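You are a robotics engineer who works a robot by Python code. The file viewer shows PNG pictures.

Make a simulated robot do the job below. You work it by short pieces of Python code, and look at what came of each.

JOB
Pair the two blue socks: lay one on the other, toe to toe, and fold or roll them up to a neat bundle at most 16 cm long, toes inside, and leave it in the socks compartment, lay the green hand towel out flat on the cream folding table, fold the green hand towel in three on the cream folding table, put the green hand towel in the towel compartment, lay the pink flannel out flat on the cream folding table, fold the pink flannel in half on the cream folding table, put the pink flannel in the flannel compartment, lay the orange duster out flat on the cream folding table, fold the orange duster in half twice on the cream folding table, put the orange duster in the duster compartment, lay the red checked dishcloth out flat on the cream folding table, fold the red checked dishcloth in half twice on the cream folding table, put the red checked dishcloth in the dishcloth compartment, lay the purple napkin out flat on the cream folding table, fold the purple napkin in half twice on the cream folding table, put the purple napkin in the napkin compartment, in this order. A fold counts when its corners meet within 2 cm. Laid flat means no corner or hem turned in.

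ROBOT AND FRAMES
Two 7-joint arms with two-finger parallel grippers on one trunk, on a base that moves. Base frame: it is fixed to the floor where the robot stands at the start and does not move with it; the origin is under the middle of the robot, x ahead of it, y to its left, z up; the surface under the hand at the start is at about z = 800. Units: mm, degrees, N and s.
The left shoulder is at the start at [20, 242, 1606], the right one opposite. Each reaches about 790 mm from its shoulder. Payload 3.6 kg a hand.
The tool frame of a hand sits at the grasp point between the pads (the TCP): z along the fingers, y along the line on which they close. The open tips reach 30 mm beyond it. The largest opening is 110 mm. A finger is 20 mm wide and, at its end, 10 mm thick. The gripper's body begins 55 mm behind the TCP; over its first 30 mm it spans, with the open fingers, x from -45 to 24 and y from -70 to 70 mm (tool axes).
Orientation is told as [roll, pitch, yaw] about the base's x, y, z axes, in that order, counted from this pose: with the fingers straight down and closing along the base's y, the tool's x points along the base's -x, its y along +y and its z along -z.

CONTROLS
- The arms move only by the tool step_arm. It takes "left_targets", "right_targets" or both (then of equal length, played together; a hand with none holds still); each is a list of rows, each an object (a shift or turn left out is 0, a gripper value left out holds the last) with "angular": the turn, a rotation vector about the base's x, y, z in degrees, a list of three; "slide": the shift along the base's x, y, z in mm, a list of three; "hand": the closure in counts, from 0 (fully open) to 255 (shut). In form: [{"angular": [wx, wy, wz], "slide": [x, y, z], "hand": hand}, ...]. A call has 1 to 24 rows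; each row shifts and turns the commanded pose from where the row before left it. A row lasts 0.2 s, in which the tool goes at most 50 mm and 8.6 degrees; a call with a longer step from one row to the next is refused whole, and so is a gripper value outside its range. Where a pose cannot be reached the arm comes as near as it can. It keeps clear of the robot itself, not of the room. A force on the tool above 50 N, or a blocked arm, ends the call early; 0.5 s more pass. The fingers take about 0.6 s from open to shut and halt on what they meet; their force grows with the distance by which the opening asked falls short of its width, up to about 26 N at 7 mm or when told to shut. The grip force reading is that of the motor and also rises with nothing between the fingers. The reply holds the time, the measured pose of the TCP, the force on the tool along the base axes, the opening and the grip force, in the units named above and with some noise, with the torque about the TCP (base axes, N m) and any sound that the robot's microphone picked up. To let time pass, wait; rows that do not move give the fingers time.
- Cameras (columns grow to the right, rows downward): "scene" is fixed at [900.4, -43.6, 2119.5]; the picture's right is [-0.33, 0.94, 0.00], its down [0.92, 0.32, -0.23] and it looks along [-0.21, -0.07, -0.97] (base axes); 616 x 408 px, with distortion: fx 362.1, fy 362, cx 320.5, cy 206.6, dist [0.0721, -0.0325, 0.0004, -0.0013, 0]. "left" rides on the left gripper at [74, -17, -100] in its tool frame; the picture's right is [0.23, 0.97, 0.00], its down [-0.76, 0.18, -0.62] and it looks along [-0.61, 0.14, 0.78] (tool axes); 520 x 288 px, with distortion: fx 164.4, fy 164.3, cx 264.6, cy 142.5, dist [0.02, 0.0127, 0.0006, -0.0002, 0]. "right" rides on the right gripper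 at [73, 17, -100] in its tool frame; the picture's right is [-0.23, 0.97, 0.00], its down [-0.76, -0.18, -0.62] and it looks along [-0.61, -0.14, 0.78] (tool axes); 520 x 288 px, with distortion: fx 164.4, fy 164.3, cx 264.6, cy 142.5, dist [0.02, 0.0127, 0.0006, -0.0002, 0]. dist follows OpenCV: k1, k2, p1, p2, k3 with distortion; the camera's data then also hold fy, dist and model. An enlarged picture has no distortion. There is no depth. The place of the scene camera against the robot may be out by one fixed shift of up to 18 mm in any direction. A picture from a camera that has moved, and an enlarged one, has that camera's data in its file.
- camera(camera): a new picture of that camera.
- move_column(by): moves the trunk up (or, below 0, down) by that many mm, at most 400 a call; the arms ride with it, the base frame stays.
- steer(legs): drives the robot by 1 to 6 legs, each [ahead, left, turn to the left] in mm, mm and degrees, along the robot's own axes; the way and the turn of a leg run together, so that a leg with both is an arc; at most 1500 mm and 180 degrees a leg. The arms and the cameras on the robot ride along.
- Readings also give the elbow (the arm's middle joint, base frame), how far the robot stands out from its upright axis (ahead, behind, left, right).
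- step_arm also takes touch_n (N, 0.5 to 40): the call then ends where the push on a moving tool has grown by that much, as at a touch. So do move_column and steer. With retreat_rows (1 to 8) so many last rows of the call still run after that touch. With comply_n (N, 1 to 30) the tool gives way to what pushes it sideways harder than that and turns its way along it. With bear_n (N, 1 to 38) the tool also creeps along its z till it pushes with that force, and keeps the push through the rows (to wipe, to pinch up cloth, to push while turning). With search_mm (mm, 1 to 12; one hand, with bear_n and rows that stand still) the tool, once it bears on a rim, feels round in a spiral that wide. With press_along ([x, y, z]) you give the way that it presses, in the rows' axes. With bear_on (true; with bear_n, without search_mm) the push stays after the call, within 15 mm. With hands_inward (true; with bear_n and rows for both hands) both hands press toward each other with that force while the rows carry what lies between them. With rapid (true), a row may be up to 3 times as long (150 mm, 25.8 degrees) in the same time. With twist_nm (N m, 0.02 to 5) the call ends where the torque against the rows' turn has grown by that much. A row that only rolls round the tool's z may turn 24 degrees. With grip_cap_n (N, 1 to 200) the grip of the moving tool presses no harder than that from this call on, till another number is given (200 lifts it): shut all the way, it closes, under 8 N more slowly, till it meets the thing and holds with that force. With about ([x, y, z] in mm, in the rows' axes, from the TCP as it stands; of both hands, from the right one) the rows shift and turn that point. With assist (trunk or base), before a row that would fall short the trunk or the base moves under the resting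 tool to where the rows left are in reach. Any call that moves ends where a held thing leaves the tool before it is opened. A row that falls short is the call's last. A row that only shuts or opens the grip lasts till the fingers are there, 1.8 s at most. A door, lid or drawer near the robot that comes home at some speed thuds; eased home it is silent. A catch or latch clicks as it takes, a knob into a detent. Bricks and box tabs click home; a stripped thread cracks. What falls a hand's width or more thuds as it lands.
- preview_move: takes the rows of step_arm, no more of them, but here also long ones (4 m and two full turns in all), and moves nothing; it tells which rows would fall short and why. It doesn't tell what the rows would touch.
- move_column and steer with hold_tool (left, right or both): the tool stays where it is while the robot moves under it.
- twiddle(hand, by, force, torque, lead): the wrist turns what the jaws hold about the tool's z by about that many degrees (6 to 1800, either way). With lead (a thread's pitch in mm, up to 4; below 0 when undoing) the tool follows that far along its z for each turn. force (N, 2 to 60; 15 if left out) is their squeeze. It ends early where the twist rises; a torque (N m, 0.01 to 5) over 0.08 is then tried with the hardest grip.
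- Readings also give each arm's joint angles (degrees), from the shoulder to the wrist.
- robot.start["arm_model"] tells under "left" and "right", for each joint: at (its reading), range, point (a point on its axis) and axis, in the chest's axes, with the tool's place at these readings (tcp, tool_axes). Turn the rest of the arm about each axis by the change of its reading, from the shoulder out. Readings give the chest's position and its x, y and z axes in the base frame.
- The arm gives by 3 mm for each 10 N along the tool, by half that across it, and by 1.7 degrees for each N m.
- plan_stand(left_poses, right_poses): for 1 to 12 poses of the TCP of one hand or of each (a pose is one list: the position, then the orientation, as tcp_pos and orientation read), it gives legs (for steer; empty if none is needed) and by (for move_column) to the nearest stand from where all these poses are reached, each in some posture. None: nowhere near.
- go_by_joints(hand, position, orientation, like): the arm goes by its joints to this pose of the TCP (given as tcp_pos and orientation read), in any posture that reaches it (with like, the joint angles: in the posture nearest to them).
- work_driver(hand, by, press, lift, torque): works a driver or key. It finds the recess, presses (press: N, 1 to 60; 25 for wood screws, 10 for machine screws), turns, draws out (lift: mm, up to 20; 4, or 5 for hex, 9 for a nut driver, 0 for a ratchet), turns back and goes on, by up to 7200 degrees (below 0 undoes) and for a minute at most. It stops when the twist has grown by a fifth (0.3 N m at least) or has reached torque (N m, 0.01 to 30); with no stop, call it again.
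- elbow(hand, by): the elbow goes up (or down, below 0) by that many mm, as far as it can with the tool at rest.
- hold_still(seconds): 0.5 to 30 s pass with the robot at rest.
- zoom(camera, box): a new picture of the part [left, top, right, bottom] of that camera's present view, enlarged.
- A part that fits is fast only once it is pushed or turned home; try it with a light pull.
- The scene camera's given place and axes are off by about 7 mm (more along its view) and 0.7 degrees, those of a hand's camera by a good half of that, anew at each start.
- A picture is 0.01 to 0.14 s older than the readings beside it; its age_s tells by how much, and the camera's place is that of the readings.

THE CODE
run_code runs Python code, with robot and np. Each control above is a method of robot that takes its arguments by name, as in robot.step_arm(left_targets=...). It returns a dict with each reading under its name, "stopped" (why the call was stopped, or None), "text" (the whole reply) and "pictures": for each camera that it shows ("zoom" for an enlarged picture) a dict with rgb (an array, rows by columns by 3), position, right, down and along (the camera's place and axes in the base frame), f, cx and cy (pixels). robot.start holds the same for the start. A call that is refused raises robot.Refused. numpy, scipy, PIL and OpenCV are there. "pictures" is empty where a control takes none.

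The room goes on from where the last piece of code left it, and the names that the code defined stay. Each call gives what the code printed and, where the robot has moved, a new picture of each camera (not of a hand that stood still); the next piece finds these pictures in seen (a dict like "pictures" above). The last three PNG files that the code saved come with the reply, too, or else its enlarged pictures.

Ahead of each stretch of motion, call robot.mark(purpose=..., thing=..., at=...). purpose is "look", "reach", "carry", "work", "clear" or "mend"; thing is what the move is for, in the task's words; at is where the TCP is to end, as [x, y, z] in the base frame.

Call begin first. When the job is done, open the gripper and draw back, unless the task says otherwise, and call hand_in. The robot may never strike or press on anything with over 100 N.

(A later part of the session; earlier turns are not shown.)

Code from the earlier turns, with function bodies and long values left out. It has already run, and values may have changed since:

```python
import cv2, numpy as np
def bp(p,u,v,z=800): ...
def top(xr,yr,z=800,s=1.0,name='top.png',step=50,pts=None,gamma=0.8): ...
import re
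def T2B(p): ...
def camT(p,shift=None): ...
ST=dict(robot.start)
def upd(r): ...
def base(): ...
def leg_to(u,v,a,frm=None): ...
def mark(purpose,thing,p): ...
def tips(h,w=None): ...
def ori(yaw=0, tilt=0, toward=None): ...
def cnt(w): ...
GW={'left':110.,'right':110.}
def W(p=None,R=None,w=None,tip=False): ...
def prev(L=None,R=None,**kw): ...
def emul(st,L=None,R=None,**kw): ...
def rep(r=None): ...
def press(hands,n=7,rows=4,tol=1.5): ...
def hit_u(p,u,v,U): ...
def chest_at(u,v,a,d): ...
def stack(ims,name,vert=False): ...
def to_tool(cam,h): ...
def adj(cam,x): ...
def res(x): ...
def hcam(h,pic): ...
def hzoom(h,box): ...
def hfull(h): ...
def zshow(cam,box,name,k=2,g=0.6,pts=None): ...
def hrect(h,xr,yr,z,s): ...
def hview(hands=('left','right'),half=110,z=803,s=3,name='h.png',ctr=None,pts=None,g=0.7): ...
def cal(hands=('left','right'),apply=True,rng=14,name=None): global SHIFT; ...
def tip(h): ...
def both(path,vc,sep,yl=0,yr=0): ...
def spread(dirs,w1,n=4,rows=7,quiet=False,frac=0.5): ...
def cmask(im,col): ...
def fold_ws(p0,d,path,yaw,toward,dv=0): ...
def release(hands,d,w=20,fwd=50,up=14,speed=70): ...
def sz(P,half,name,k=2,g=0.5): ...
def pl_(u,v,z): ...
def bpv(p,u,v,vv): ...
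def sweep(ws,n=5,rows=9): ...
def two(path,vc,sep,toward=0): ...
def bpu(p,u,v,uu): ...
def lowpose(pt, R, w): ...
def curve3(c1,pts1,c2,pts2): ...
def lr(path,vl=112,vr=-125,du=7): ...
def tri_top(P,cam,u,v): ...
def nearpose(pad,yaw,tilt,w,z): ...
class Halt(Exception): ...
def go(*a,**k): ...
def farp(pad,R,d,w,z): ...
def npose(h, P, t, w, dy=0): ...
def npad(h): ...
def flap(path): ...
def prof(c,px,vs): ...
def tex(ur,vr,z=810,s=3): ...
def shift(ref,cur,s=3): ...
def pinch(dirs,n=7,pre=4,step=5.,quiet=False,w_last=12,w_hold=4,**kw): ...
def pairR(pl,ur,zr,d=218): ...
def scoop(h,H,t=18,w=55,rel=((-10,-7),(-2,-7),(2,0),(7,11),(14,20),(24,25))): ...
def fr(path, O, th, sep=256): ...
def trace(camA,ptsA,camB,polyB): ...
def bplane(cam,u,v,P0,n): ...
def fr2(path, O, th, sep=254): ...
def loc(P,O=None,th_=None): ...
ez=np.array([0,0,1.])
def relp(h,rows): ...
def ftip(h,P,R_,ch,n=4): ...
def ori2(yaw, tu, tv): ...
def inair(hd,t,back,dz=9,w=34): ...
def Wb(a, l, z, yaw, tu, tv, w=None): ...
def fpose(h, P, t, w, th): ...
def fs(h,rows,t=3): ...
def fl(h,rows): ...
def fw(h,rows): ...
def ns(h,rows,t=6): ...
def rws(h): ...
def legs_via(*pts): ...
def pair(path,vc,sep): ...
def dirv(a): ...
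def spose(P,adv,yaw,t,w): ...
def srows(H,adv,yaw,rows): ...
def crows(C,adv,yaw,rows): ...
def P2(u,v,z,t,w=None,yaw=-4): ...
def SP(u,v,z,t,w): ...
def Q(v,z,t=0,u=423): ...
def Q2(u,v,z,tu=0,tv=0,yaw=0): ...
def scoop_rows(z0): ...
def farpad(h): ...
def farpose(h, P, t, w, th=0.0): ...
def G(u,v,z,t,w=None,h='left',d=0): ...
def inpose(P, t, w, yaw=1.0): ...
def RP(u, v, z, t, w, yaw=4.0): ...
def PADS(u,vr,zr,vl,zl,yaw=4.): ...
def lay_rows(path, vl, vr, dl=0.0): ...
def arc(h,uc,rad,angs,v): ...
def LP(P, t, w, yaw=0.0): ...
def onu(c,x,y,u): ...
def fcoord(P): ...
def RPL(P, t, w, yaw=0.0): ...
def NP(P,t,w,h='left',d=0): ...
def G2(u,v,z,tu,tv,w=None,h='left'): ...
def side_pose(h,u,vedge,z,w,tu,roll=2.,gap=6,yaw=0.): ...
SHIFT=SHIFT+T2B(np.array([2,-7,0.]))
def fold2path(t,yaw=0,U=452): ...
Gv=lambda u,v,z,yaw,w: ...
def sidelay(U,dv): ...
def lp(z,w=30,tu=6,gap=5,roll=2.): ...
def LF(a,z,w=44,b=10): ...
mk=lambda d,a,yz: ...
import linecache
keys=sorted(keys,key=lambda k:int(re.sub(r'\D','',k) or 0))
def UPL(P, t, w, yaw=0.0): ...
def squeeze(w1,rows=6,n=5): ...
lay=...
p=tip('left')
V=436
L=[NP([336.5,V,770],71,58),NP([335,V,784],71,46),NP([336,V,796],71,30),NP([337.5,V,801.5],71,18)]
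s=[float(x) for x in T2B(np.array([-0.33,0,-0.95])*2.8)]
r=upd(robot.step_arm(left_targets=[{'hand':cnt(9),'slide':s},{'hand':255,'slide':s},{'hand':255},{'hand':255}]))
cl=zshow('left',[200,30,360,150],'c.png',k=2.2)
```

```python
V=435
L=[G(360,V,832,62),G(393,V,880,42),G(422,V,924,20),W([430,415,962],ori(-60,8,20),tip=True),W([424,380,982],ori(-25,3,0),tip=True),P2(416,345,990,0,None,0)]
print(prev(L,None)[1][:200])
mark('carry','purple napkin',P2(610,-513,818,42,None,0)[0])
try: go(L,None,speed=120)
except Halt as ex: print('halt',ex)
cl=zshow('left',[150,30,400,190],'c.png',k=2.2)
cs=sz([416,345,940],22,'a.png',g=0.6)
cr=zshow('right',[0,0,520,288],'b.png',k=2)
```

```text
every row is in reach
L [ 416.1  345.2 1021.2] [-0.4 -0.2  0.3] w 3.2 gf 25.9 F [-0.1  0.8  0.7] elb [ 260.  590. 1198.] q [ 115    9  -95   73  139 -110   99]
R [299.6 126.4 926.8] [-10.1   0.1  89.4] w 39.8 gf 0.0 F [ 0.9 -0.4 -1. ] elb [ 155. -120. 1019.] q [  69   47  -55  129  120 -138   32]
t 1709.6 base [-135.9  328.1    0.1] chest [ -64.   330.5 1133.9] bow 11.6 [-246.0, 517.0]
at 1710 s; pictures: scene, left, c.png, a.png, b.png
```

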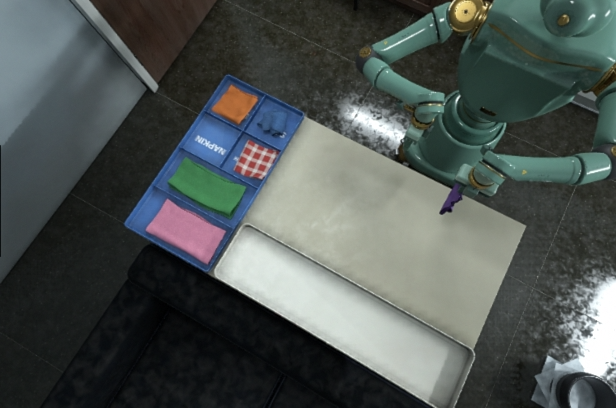

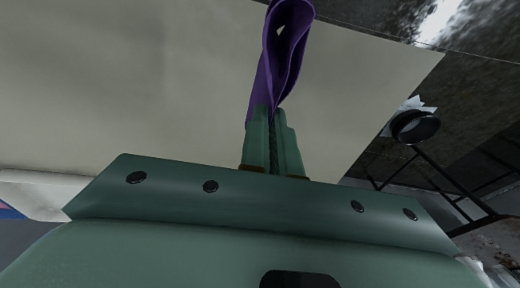

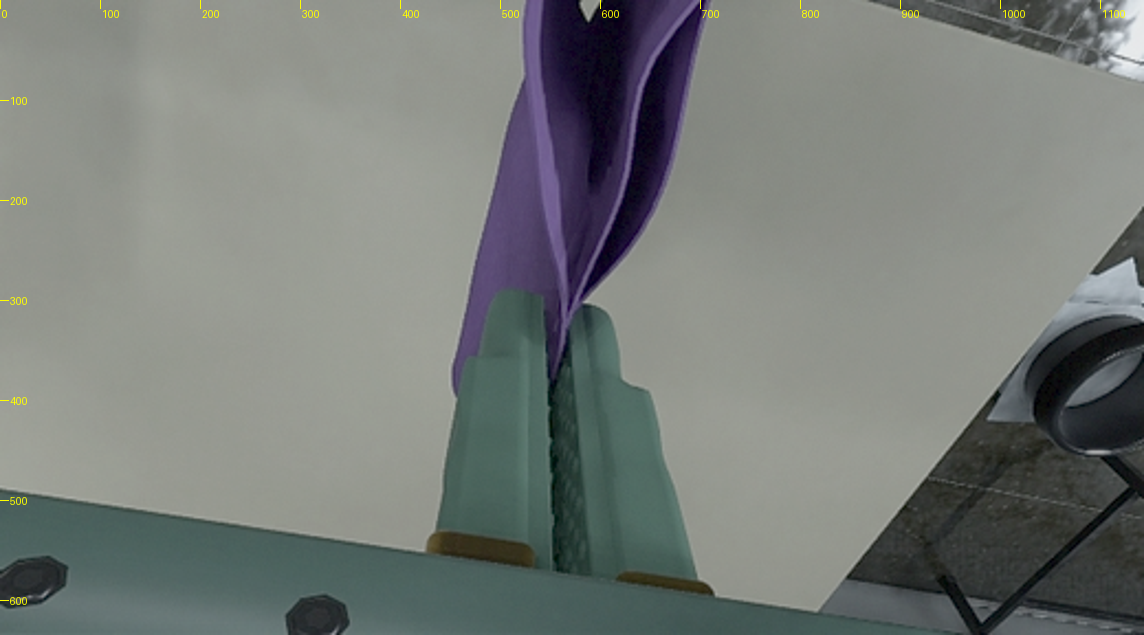

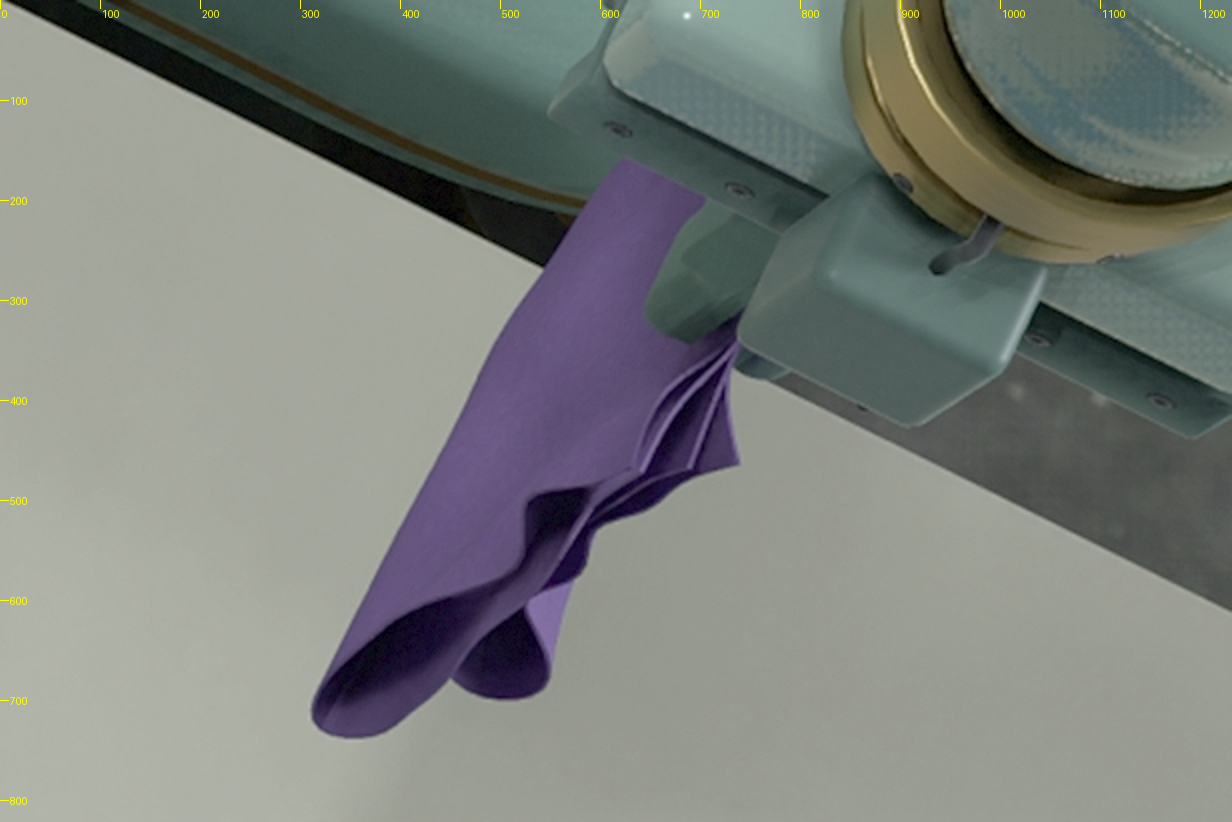

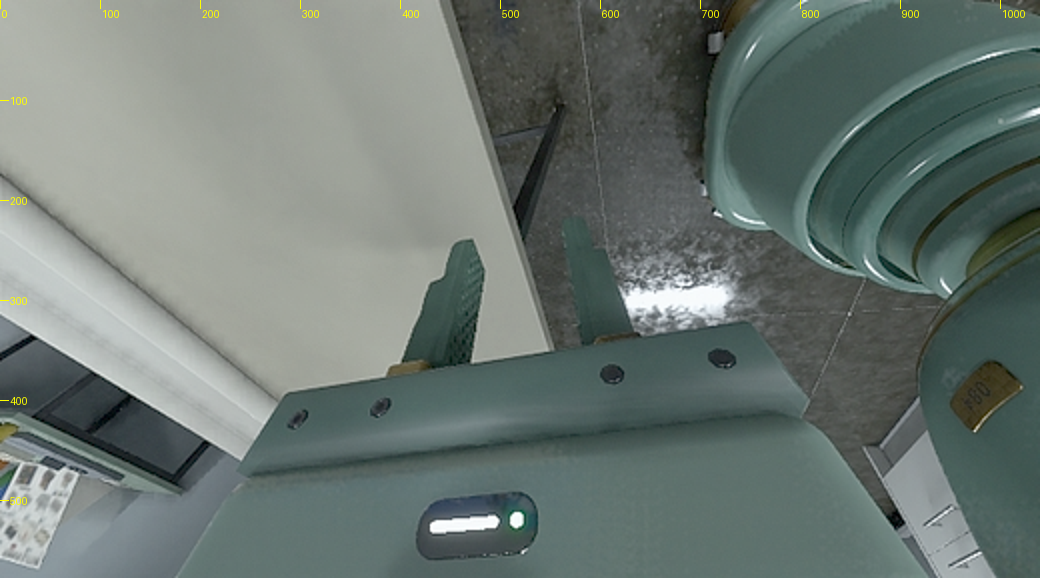

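```python
S=camT(robot.camera(camera='scene')['pictures']['scene'],SHIFT)
for p in [(155,90),(158,80),(218,0),(0,262)]: print(p,[bp(S,*p,z).round(0).tolist() for z in (0,500,1000)])
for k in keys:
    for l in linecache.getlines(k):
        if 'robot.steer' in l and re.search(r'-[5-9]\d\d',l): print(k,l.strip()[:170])
for st in [(30,-540,0,480),(35,-570,0,480),(30,-600,0,480)]:
    print(st,round(np.hypot(st[0]-390,st[1]+443)),emul(st,lay)[:150])
print([ (k,v) for k,v in ST.items() if 'stands' in k])
```

```text
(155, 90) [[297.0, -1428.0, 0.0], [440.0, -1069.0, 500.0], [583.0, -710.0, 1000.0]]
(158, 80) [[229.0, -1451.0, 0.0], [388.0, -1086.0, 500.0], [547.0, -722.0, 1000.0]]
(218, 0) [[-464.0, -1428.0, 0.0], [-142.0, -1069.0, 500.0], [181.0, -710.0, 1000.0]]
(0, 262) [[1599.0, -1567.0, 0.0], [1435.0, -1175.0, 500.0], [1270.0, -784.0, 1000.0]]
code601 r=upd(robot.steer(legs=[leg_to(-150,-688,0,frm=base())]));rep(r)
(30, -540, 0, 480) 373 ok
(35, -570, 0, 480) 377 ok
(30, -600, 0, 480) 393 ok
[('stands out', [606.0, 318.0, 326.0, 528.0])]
at 1710 s; pictures: scene
```

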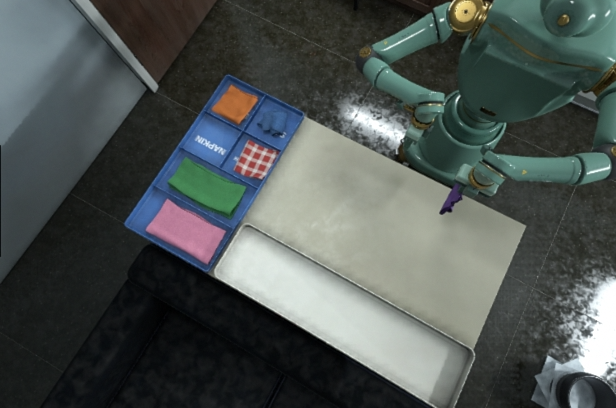

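```python
r=upd(robot.steer(legs=[leg_to(25,-610,0,frm=base())]));rep(r)
cl=zshow('left',[0,0,520,288],'c.png',k=2.2)
top((440,760),(-720,-380),830,3.0,'top.png',gamma=0.7);
```

```text
L [ 574.9 -574.6 1019.3] [-0.4 -0.2 -0.2] w 3.2 gf 26.3 F [ 0.8 -0.2  0.3] elb [ 420. -327. 1199.] q [ 115    9  -95   73  139 -110   99]
R [ 456.8 -792.3  927.8] [-10.1   0.1  88.9] w 39.8 gf 0.1 F [-0.2 -0.3 -0.8] elb [  312. -1039.  1014.] q [  69   47  -55  129  120 -138   32]
t 1714.9 base [  17.9 -587.3   -0.3] chest [  94.9 -584.1 1131.9] bow 11.6 [-246.0, 517.0]
at 1716 s; pictures: scene, right, left, c.png, top.png
```

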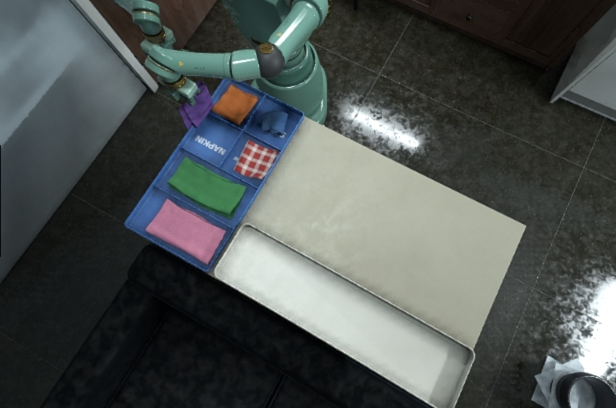

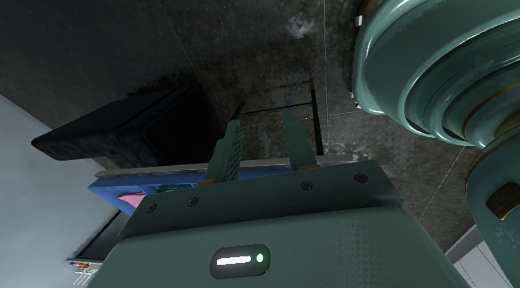

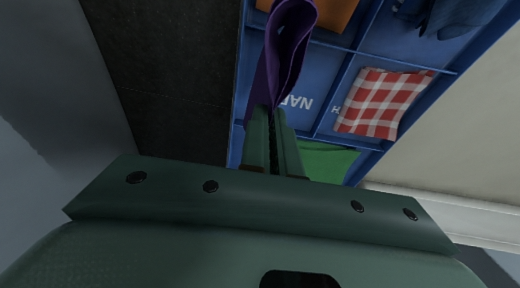

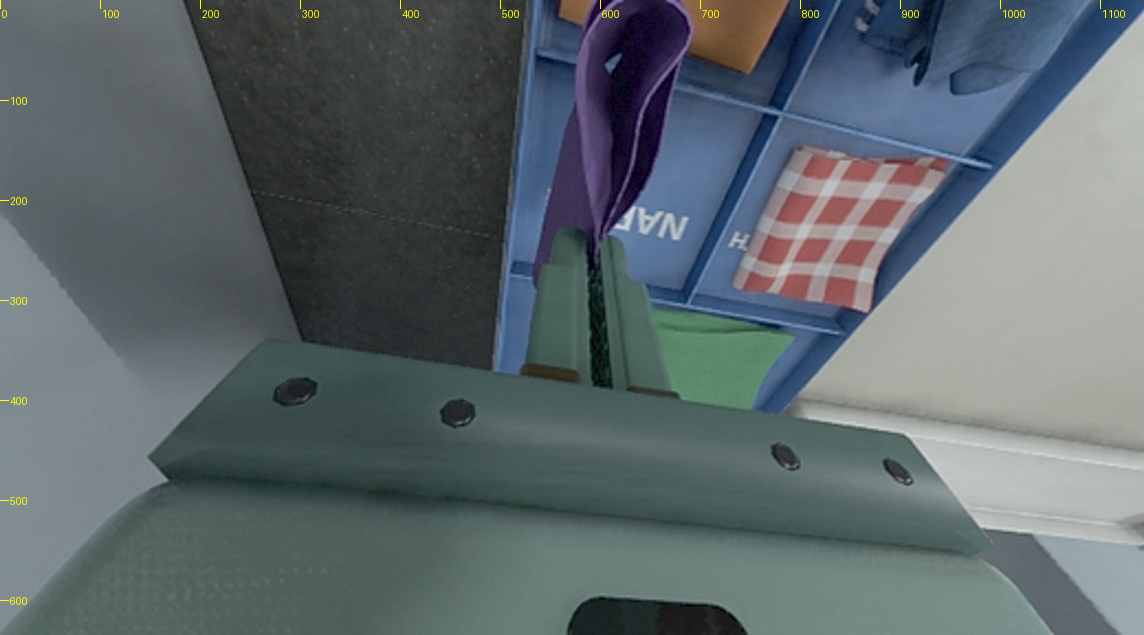

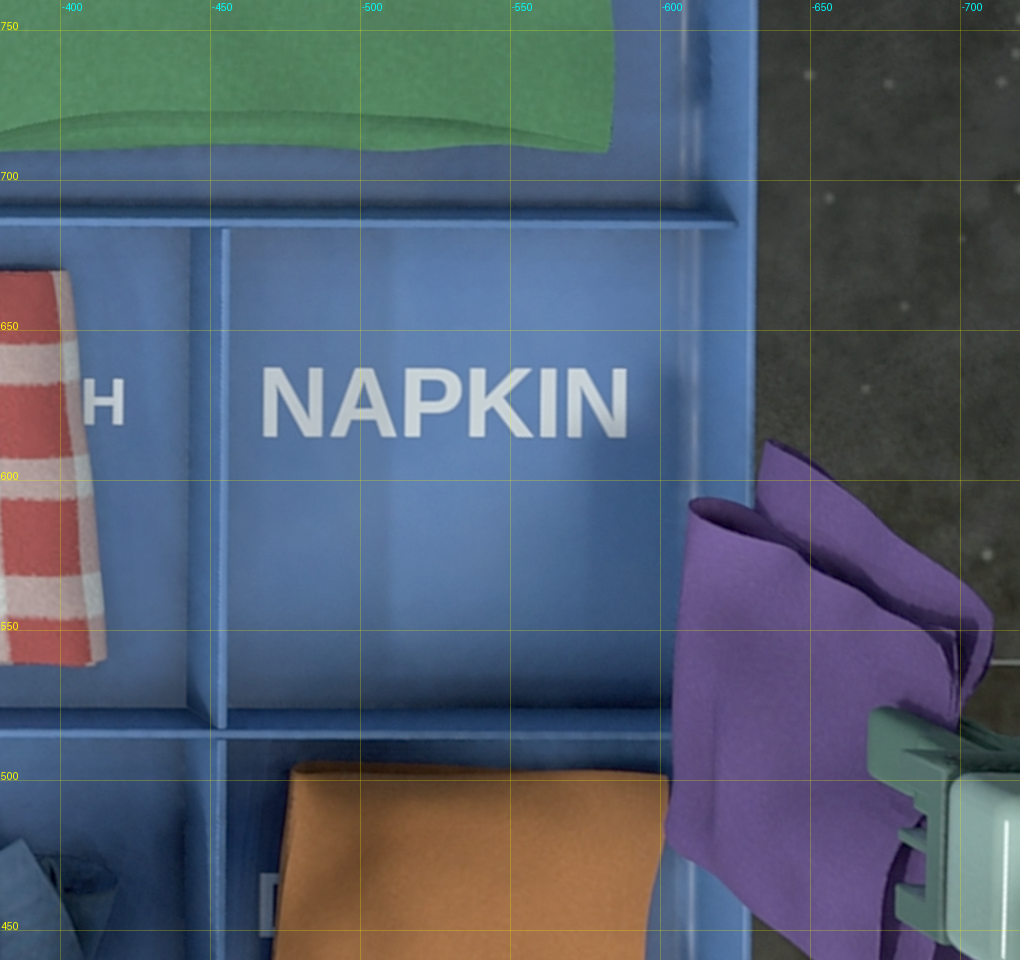

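```python
for n,p in dict(near_mid=(778,113),far_mid=(690,305),near_right=(537,54),far_right=(511,276),near_left=(992,165),far_left=(840,333),outer1=(521,100),outer2=(499,300)).items(): print(n,bp(cl,*p,830).round(1))
print(tri_top([515.5,-454,830],cl,778,113),tri_top([686,-455,830],cl,690,305),tri_top([685,-625,830],cl,511,276))
c2=zshow('left',[215,0,400,150],'c.png',k=2.2)
cs=sz([575,-575,940],22,'a.png',g=0.6)
print(tip('left'))
```

```text
near_mid [ 524.6 -448.7  830. ]
far_mid [ 692.8 -441.2  830. ]
near_right [ 528.1 -615.5  830. ]
far_right [ 698.2 -614.   830. ]
near_left [ 520.8 -274.8  830. ]
far_left [ 692.2 -277.   830. ]
outer1 [ 555.8 -622.3  830. ]
outer2 [ 728.1 -622.3  830. ]
(array([ 521.1, -451.5,  838.4]), 3.2) (array([ 686.6, -448.6,  841.9]), 1.9) (array([ 687.4, -613.8,  847.6]), 1.4)
[ 575.  -574.8  989.3]
at 1716 s; pictures: c.png, a.png
```

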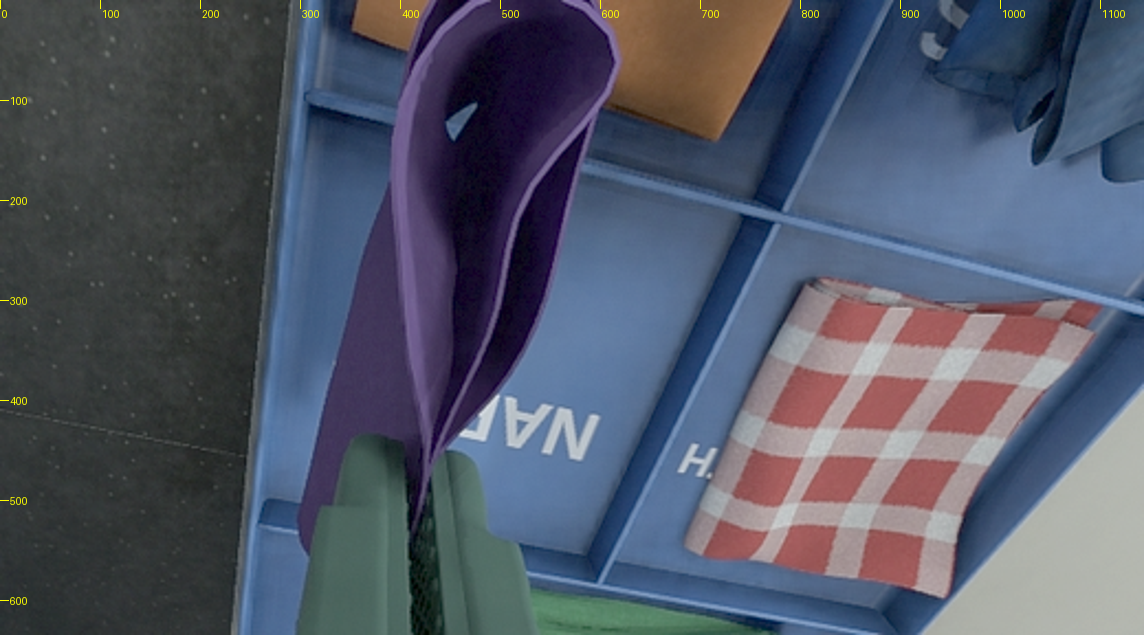

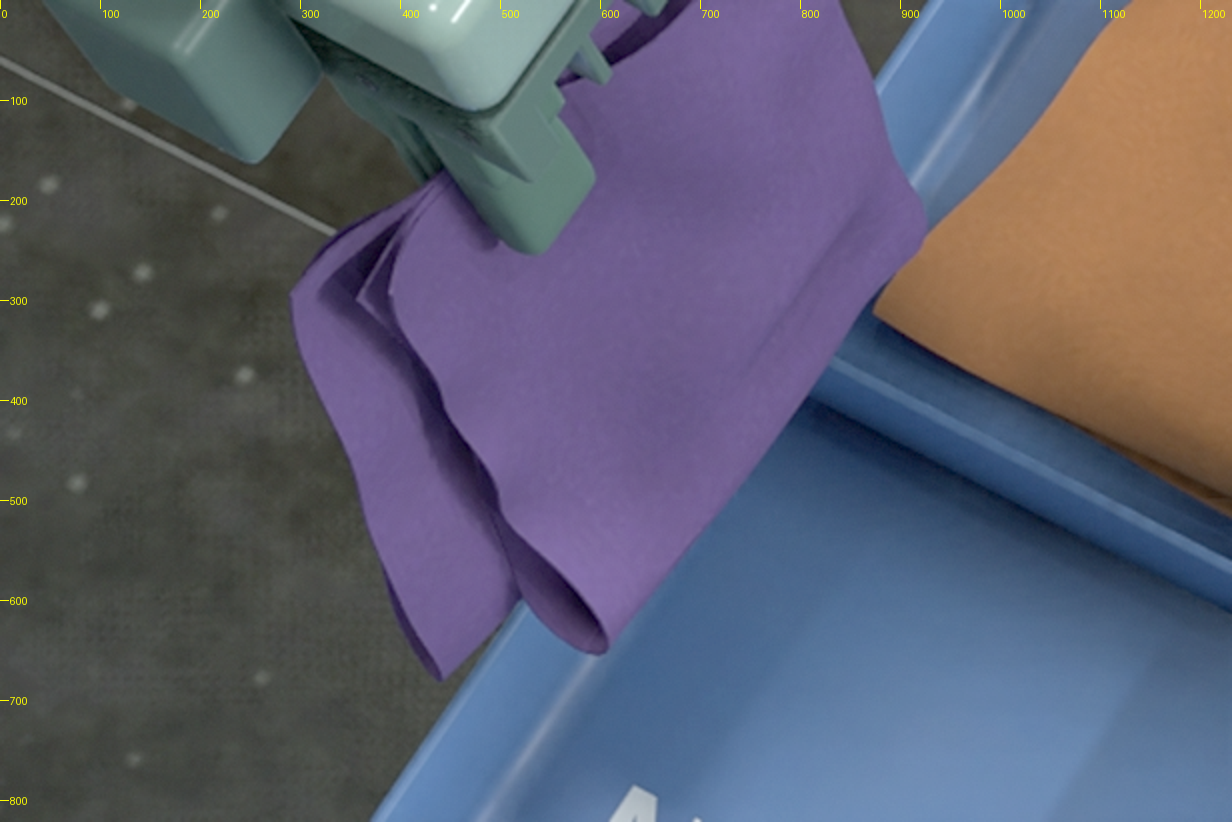

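```python
U=622;dv=-618;yw=-2
L=[P2(605,dv-18,978,0,None,-1),P2(U,dv-28,950,2,None,yw),P2(U,dv-26,921,5,None,yw),P2(U,dv+6,913,20,None,yw),P2(U,dv+44,894,33,None,yw),P2(U,dv+78,867,40,None,yw)]
rest=[P2(U,dv+102,841,42,None,yw),P2(U,dv+115,819,42,None,yw)]
print(prev(L+rest,None)[1][:300])
mark('carry','purple napkin',rest[-1][0])
try: go(L,None,speed=[110,100,80,80,80,70])
except Halt as ex: print('halt',ex)
cl=zshow('left',[120,0,420,180],'c.png',k=2.2)
top((440,760),(-720,-380),830,3.0,'top.png',gamma=0.7);
```

```text
every row is in reach
L [ 622.3 -519.4  890.7] [-40.    0.   -2.1] w 3.2 gf 26.0 F [ 0.1 -0.2  0.5] elb [ 395. -226. 1047.] q [ 84  28 -77  72 128 -77  54]
R [ 456.7 -792.2  927.7] [-10.1   0.1  88.9] w 39.8 gf 0.1 F [ 0.1 -0.5  0.4] elb [  312. -1039.  1014.] q [  69   47  -55  129  120 -138   32]
t 1719.5 base [  17.9 -587.    -0.3] chest [  95.1 -584.1 1131.5] bow 11.6 [-246.0, 517.0]
at 1720 s; pictures: scene, left, c.png, top.png
```

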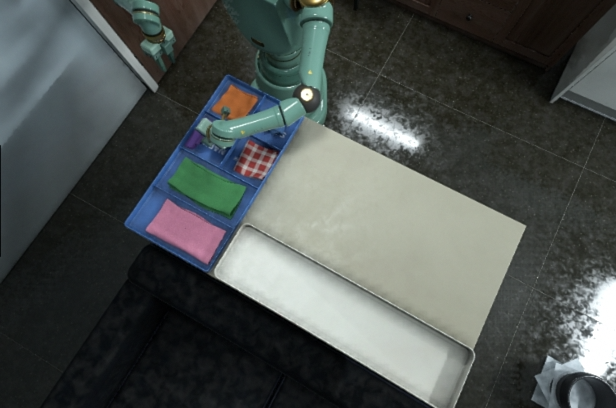

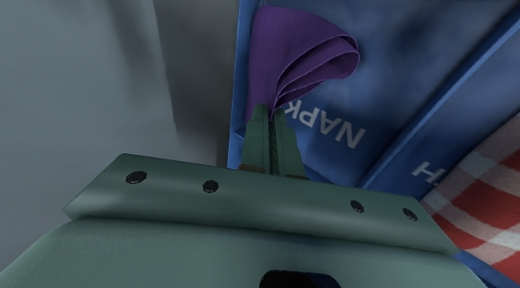

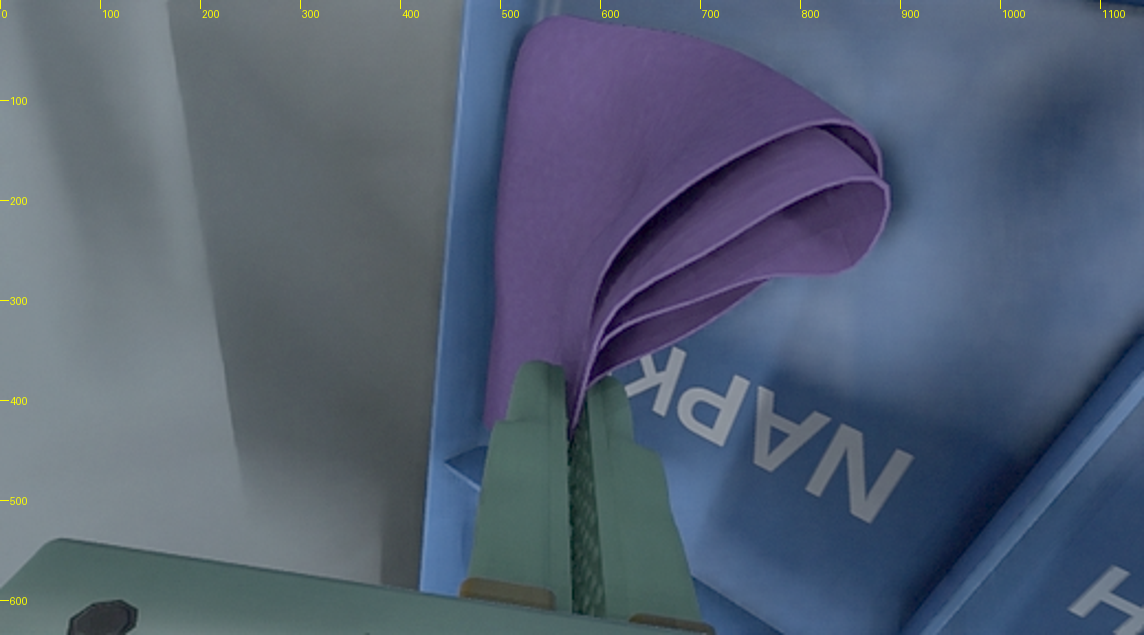

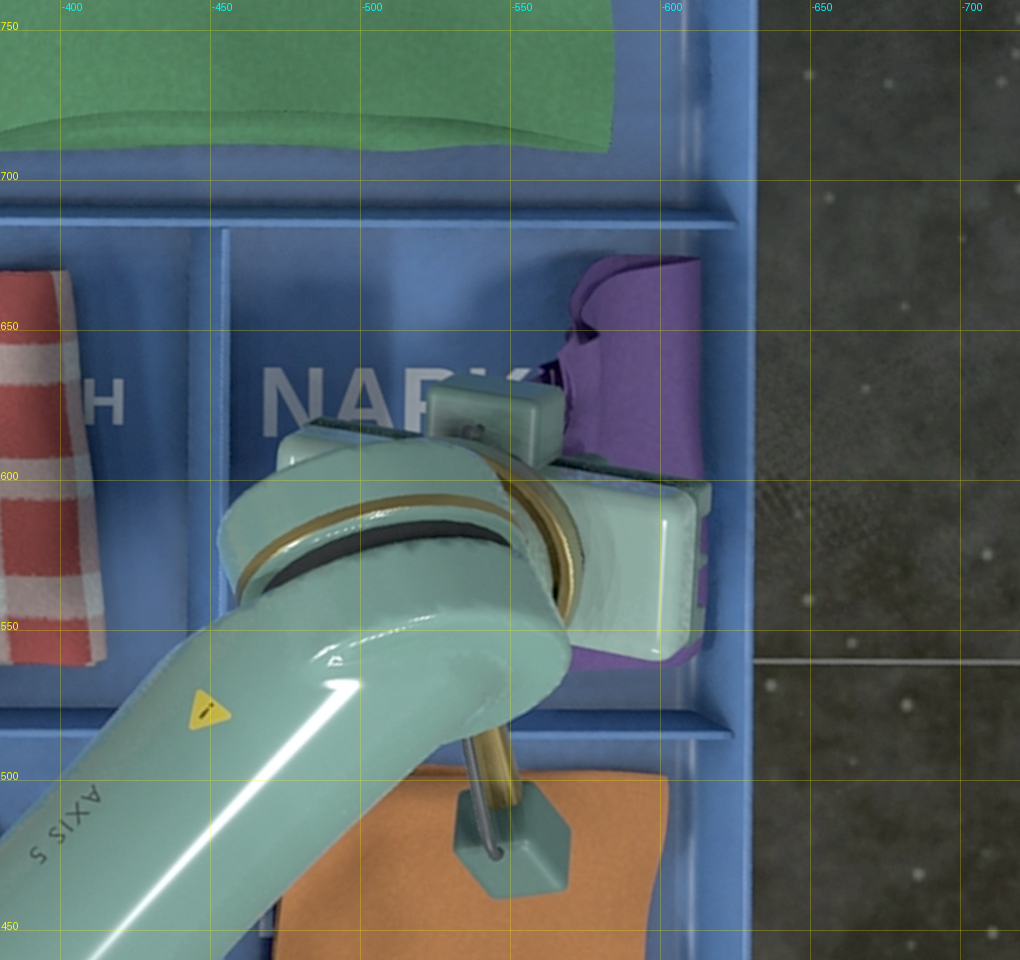

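```python
for z in (808,814): print(z,[bp(cl,*p,z).round(0).tolist() for p in [(540,20),(505,150),(484,420)]])
for z in (815,825,835,845): print(z,bp(cl,888,195,z).round(0))
print('floor edge',bp(cl,560,5,806).round(0),'wall',bp(cl,447,462,830).round(0),bp(cl,465,20,830).round(0),'mid div',bp(cl,1140,350,830).round(0),bp(cl,915,630,830).round(0))
try: go(rest[:1],None,speed=50)
except Halt as ex: print('halt',ex)
cl=zshow('left',[120,0,420,180],'c.png',k=2.2)
top((440,760),(-720,-380),830,3.0,'top.png',gamma=0.7);
```

```text
808 [[549.0, -616.0, 808.0], [584.0, -623.0, 808.0], [685.0, -615.0, 808.0]]
814 [[549.0, -611.0, 814.0], [583.0, -618.0, 814.0], [680.0, -610.0, 814.0]]
815 [ 566. -502.  815.]
825 [ 565. -500.  825.]
835 [ 564. -498.  835.]
845 [ 564. -496.  845.]
floor edge [ 545. -611.  806.] wall [ 697. -613.  830.] [ 553. -624.  830.] mid div [ 576. -448.  830.] [ 651. -446.  830.]
L [ 624.7 -496.6  864.7] [-42.   -0.1  -2.2] w 3.2 gf 26.0 F [ 0.3 -0.2  0.3] elb [ 385. -214. 1032.] q [ 80  30 -75  69 129 -76  48]
R [ 456.7 -792.1  927.8] [-10.1   0.1  88.9] w 39.8 gf 0.0 F [-0.5 -0.6  0.2] elb [  312. -1039.  1014.] q [  69   47  -55  129  120 -138   32]
t 1721.0 base [  17.9 -587.    -0.3] chest [  95.  -584.  1131.5] bow 11.6 [-246.0, 517.0]
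at 1721 s; pictures: scene, left, c.png, top.png
```

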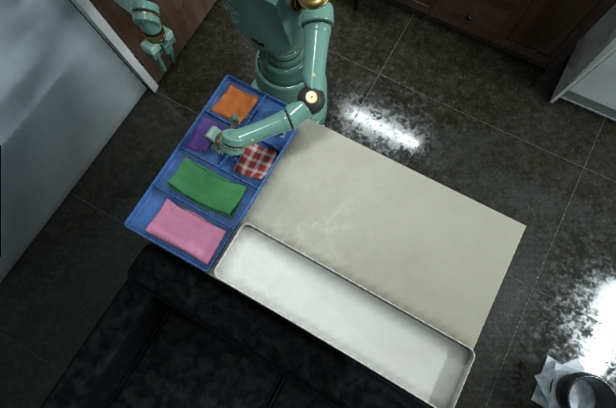

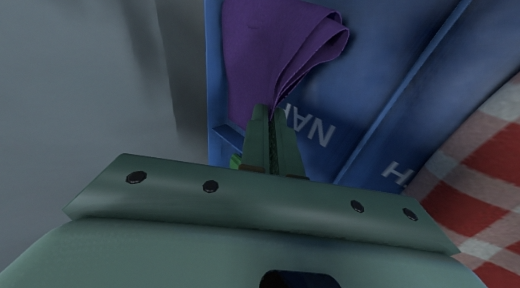

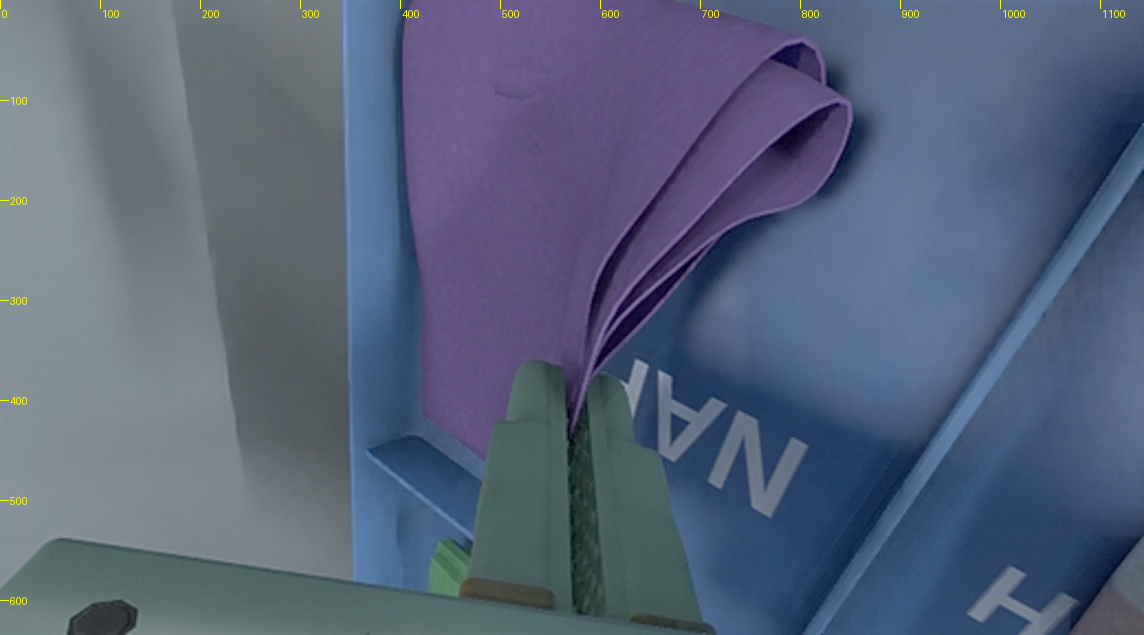

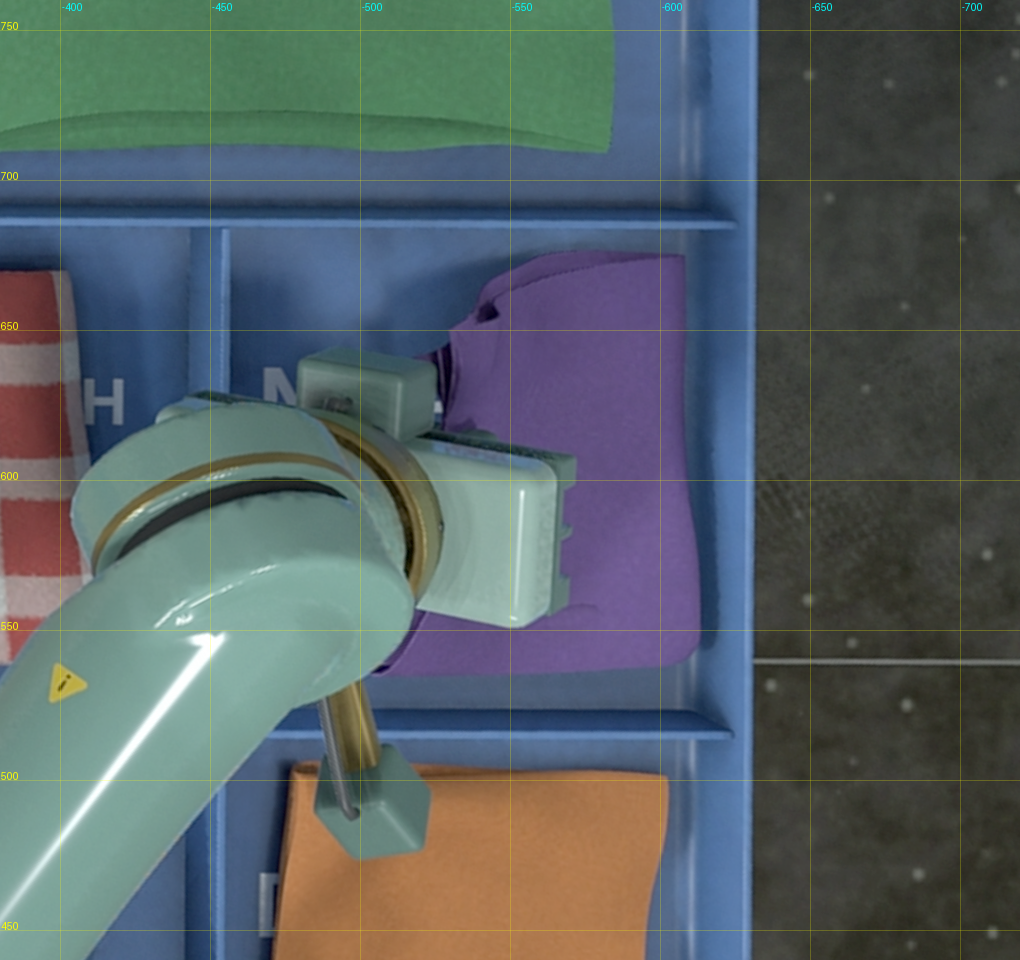

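```python
try: go([P2(623,-509,829,42,None,yw),P2(623,-505,819,42,None,yw)],None,speed=35)
except Halt as ex: print('halt',ex)
print(tip('left'),tips('left').reshape(-1,3)[:,2].min())
cl=zshow('left',[120,0,420,180],'c.png',k=2.2)
top((440,760),(-720,-380),830,3.0,'top.png',gamma=0.7);
```

```text
L [ 620.6 -486.3  841.4] [-41.9  -0.2  -1.7] w 3.2 gf 26.5 F [ 0.  -0.8 -0.7] elb [ 378. -208. 1017.] q [ 77  31 -74  68 128 -75  45]
R [ 456.7 -792.2  927.8] [-10.1   0.1  88.9] w 39.8 gf 0.1 F [0.1 0.2 0.1] elb [  312. -1039.  1014.] q [  69   47  -55  129  120 -138   32]
t 1722.5 base [  17.9 -587.    -0.3] chest [  95.  -584.1 1131.5] bow 11.6 [-246.0, 517.0]
[ 620.1 -506.3  819.1] 811.2890726899763
at 1722 s; pictures: scene, left, c.png, top.png
```

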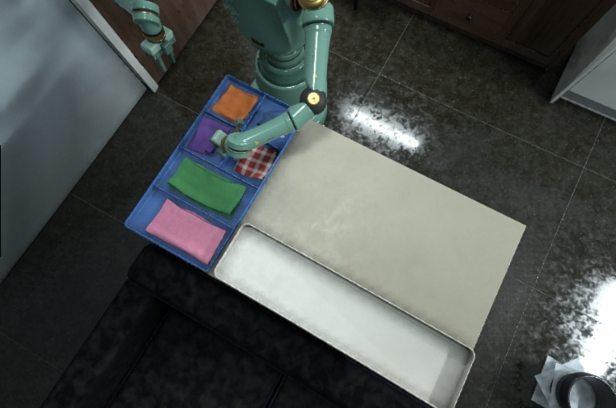

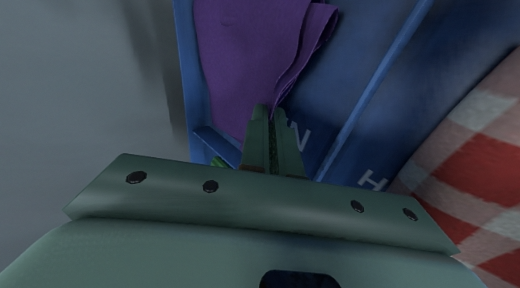

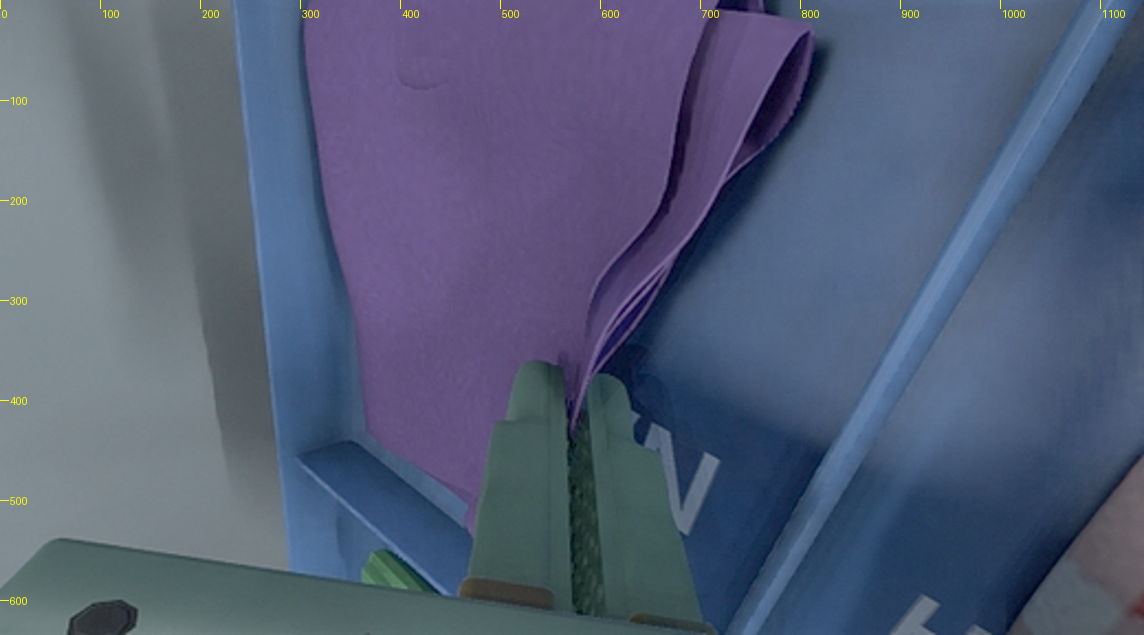

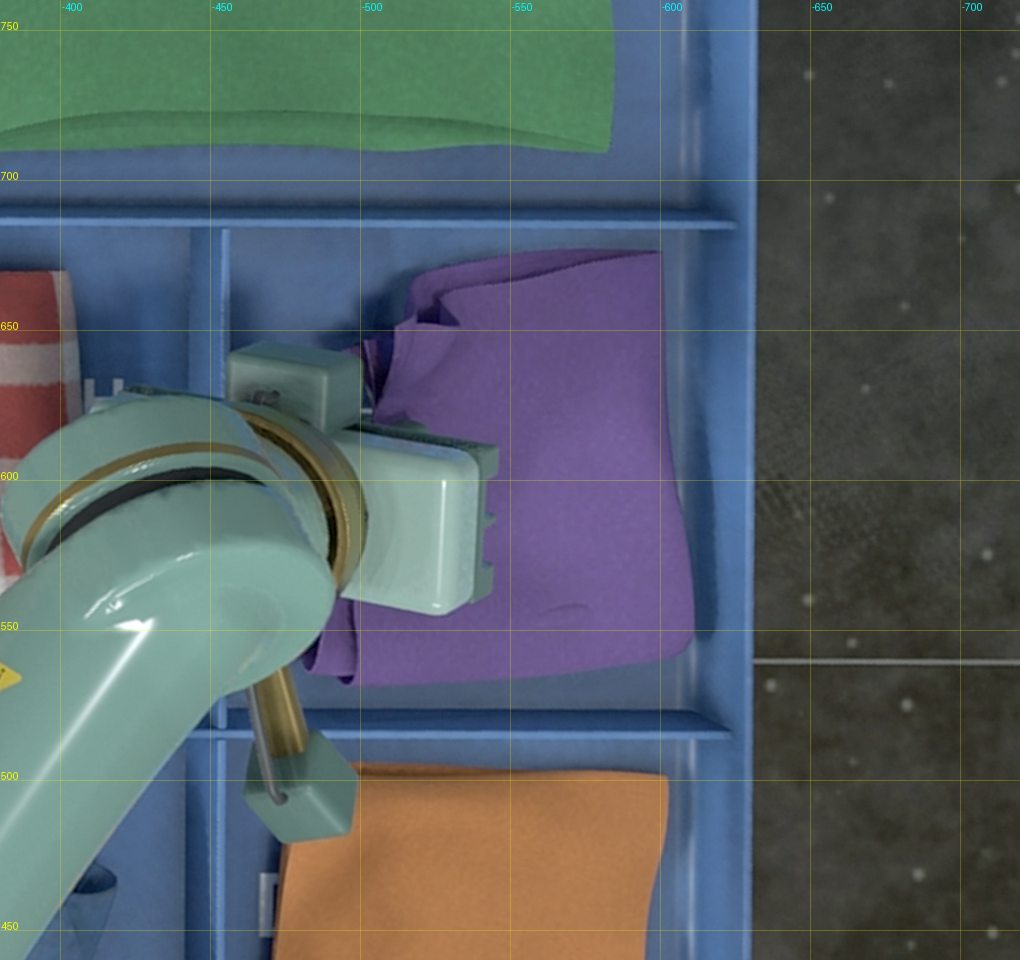

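```python
def URP(P,t,w,yaw=0.):
    # upper (right) pad edge at P, fingers lean to the right by t
    b=dirv(yaw+90)*np.cos(np.radians(t))-ez*np.sin(np.radians(t))
    return W(np.array(P,float)+b*w/2,ori(yaw,t,yaw-90),w,tip=True)
P=np.array([620,-507.5,820.3])
L=[URP(P+[0,a,b],t,w,yw) for a,b,t,w in ((0,1,38,9),(0,3,30,19),(0,4,21,28),(0,4,13,34),(1,12,9,36),(4,28,8,38),(12,62,8,38))]
print(prev(L,None,speed=45)[1][:200])
mark('clear','purple napkin',L[-1][0])
try: go(L,None,speed=[45,45,45,45,40,50,90],aspeed=25)
except Halt as ex: print('halt',ex)
cl=zshow('left',[120,0,420,180],'c.png',k=2.2)
top((440,760),(-720,-380),810,3.0,'top.png',gamma=0.7);
```

```text
every row is in reach
L [ 620.8 -469.9  908.3] [-8.2 -0.1 -1.8] w 38.0 gf 0.0 F [ 0.8 -0.3  0.1] elb [ 410. -244. 1113.] q [ 99  24 -92  73 123 -96  76]
R [ 456.6 -792.2  927.7] [-10.1   0.1  88.9] w 39.8 gf 0.1 F [-0.4  0.5 -0.1] elb [  313. -1041.  1018.] q [  68   47  -55  129  120 -138   32]
t 1725.3 base [  17.9 -587.    -0.3] chest [  95.1 -585.9 1134.9] bow 11.5 [-246.0, 517.0]
at 1725 s; pictures: scene, left, c.png, top.png
```

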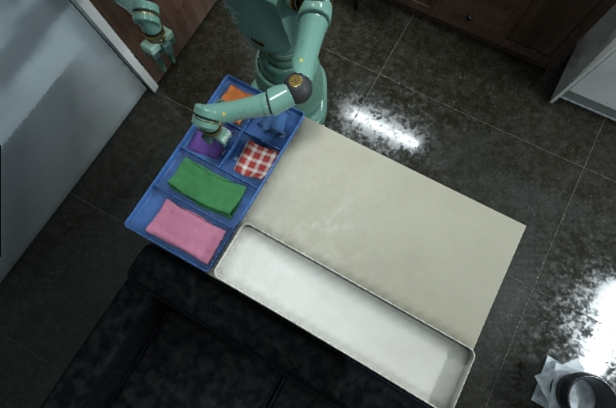

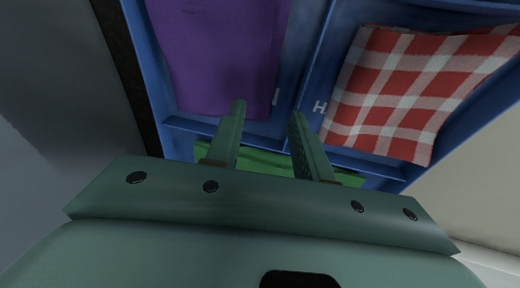

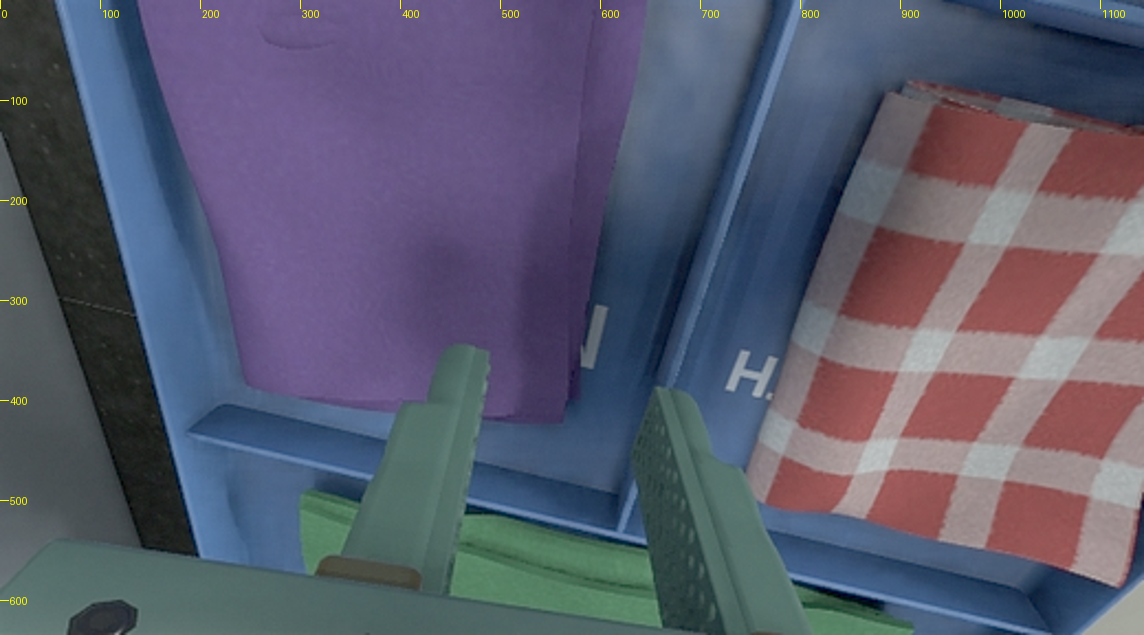

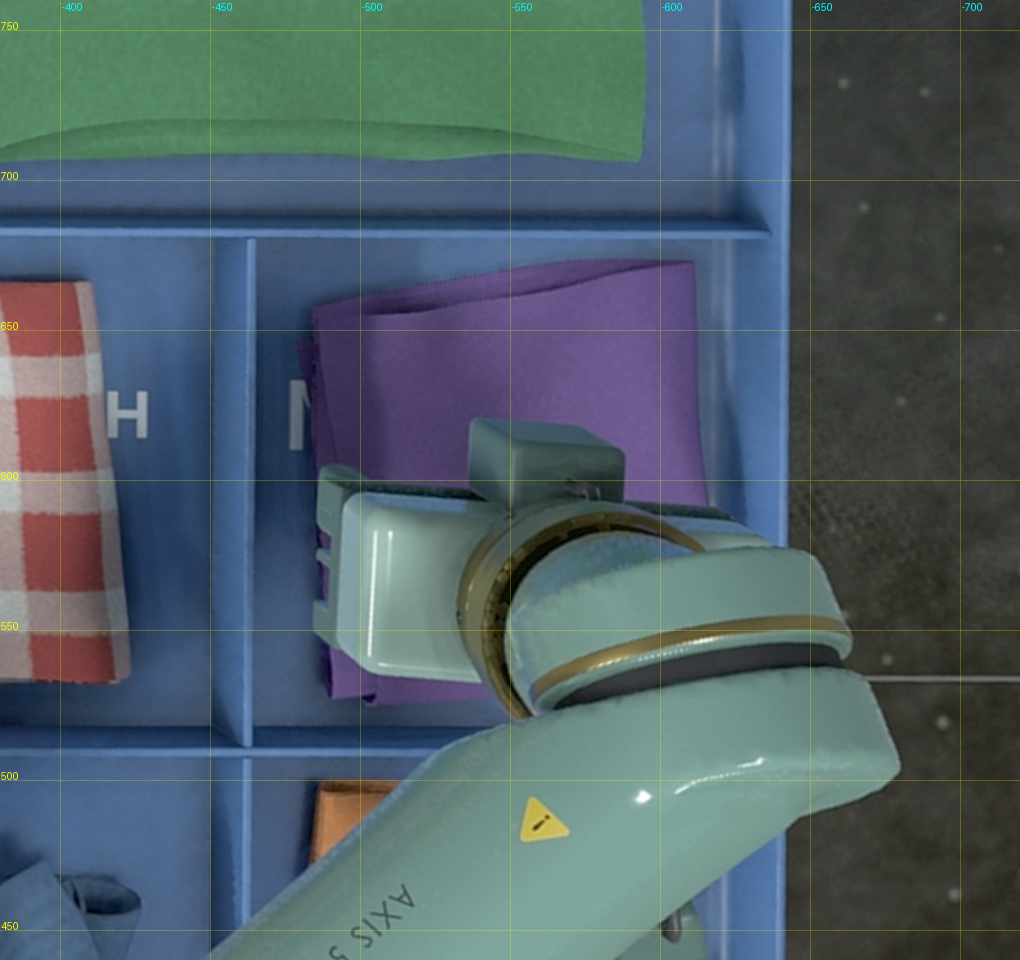

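```python
c2=zshow('left',[245,85,305,135],'c.png',k=2,g=0.5)
cs=sz([645,-490,810],7,'a.png',g=0.5)
cs2=sz([660,-595,810],7,'b.png',g=0.5)
```

```text
at 1725 s; pictures: c.png, a.png, b.png
```

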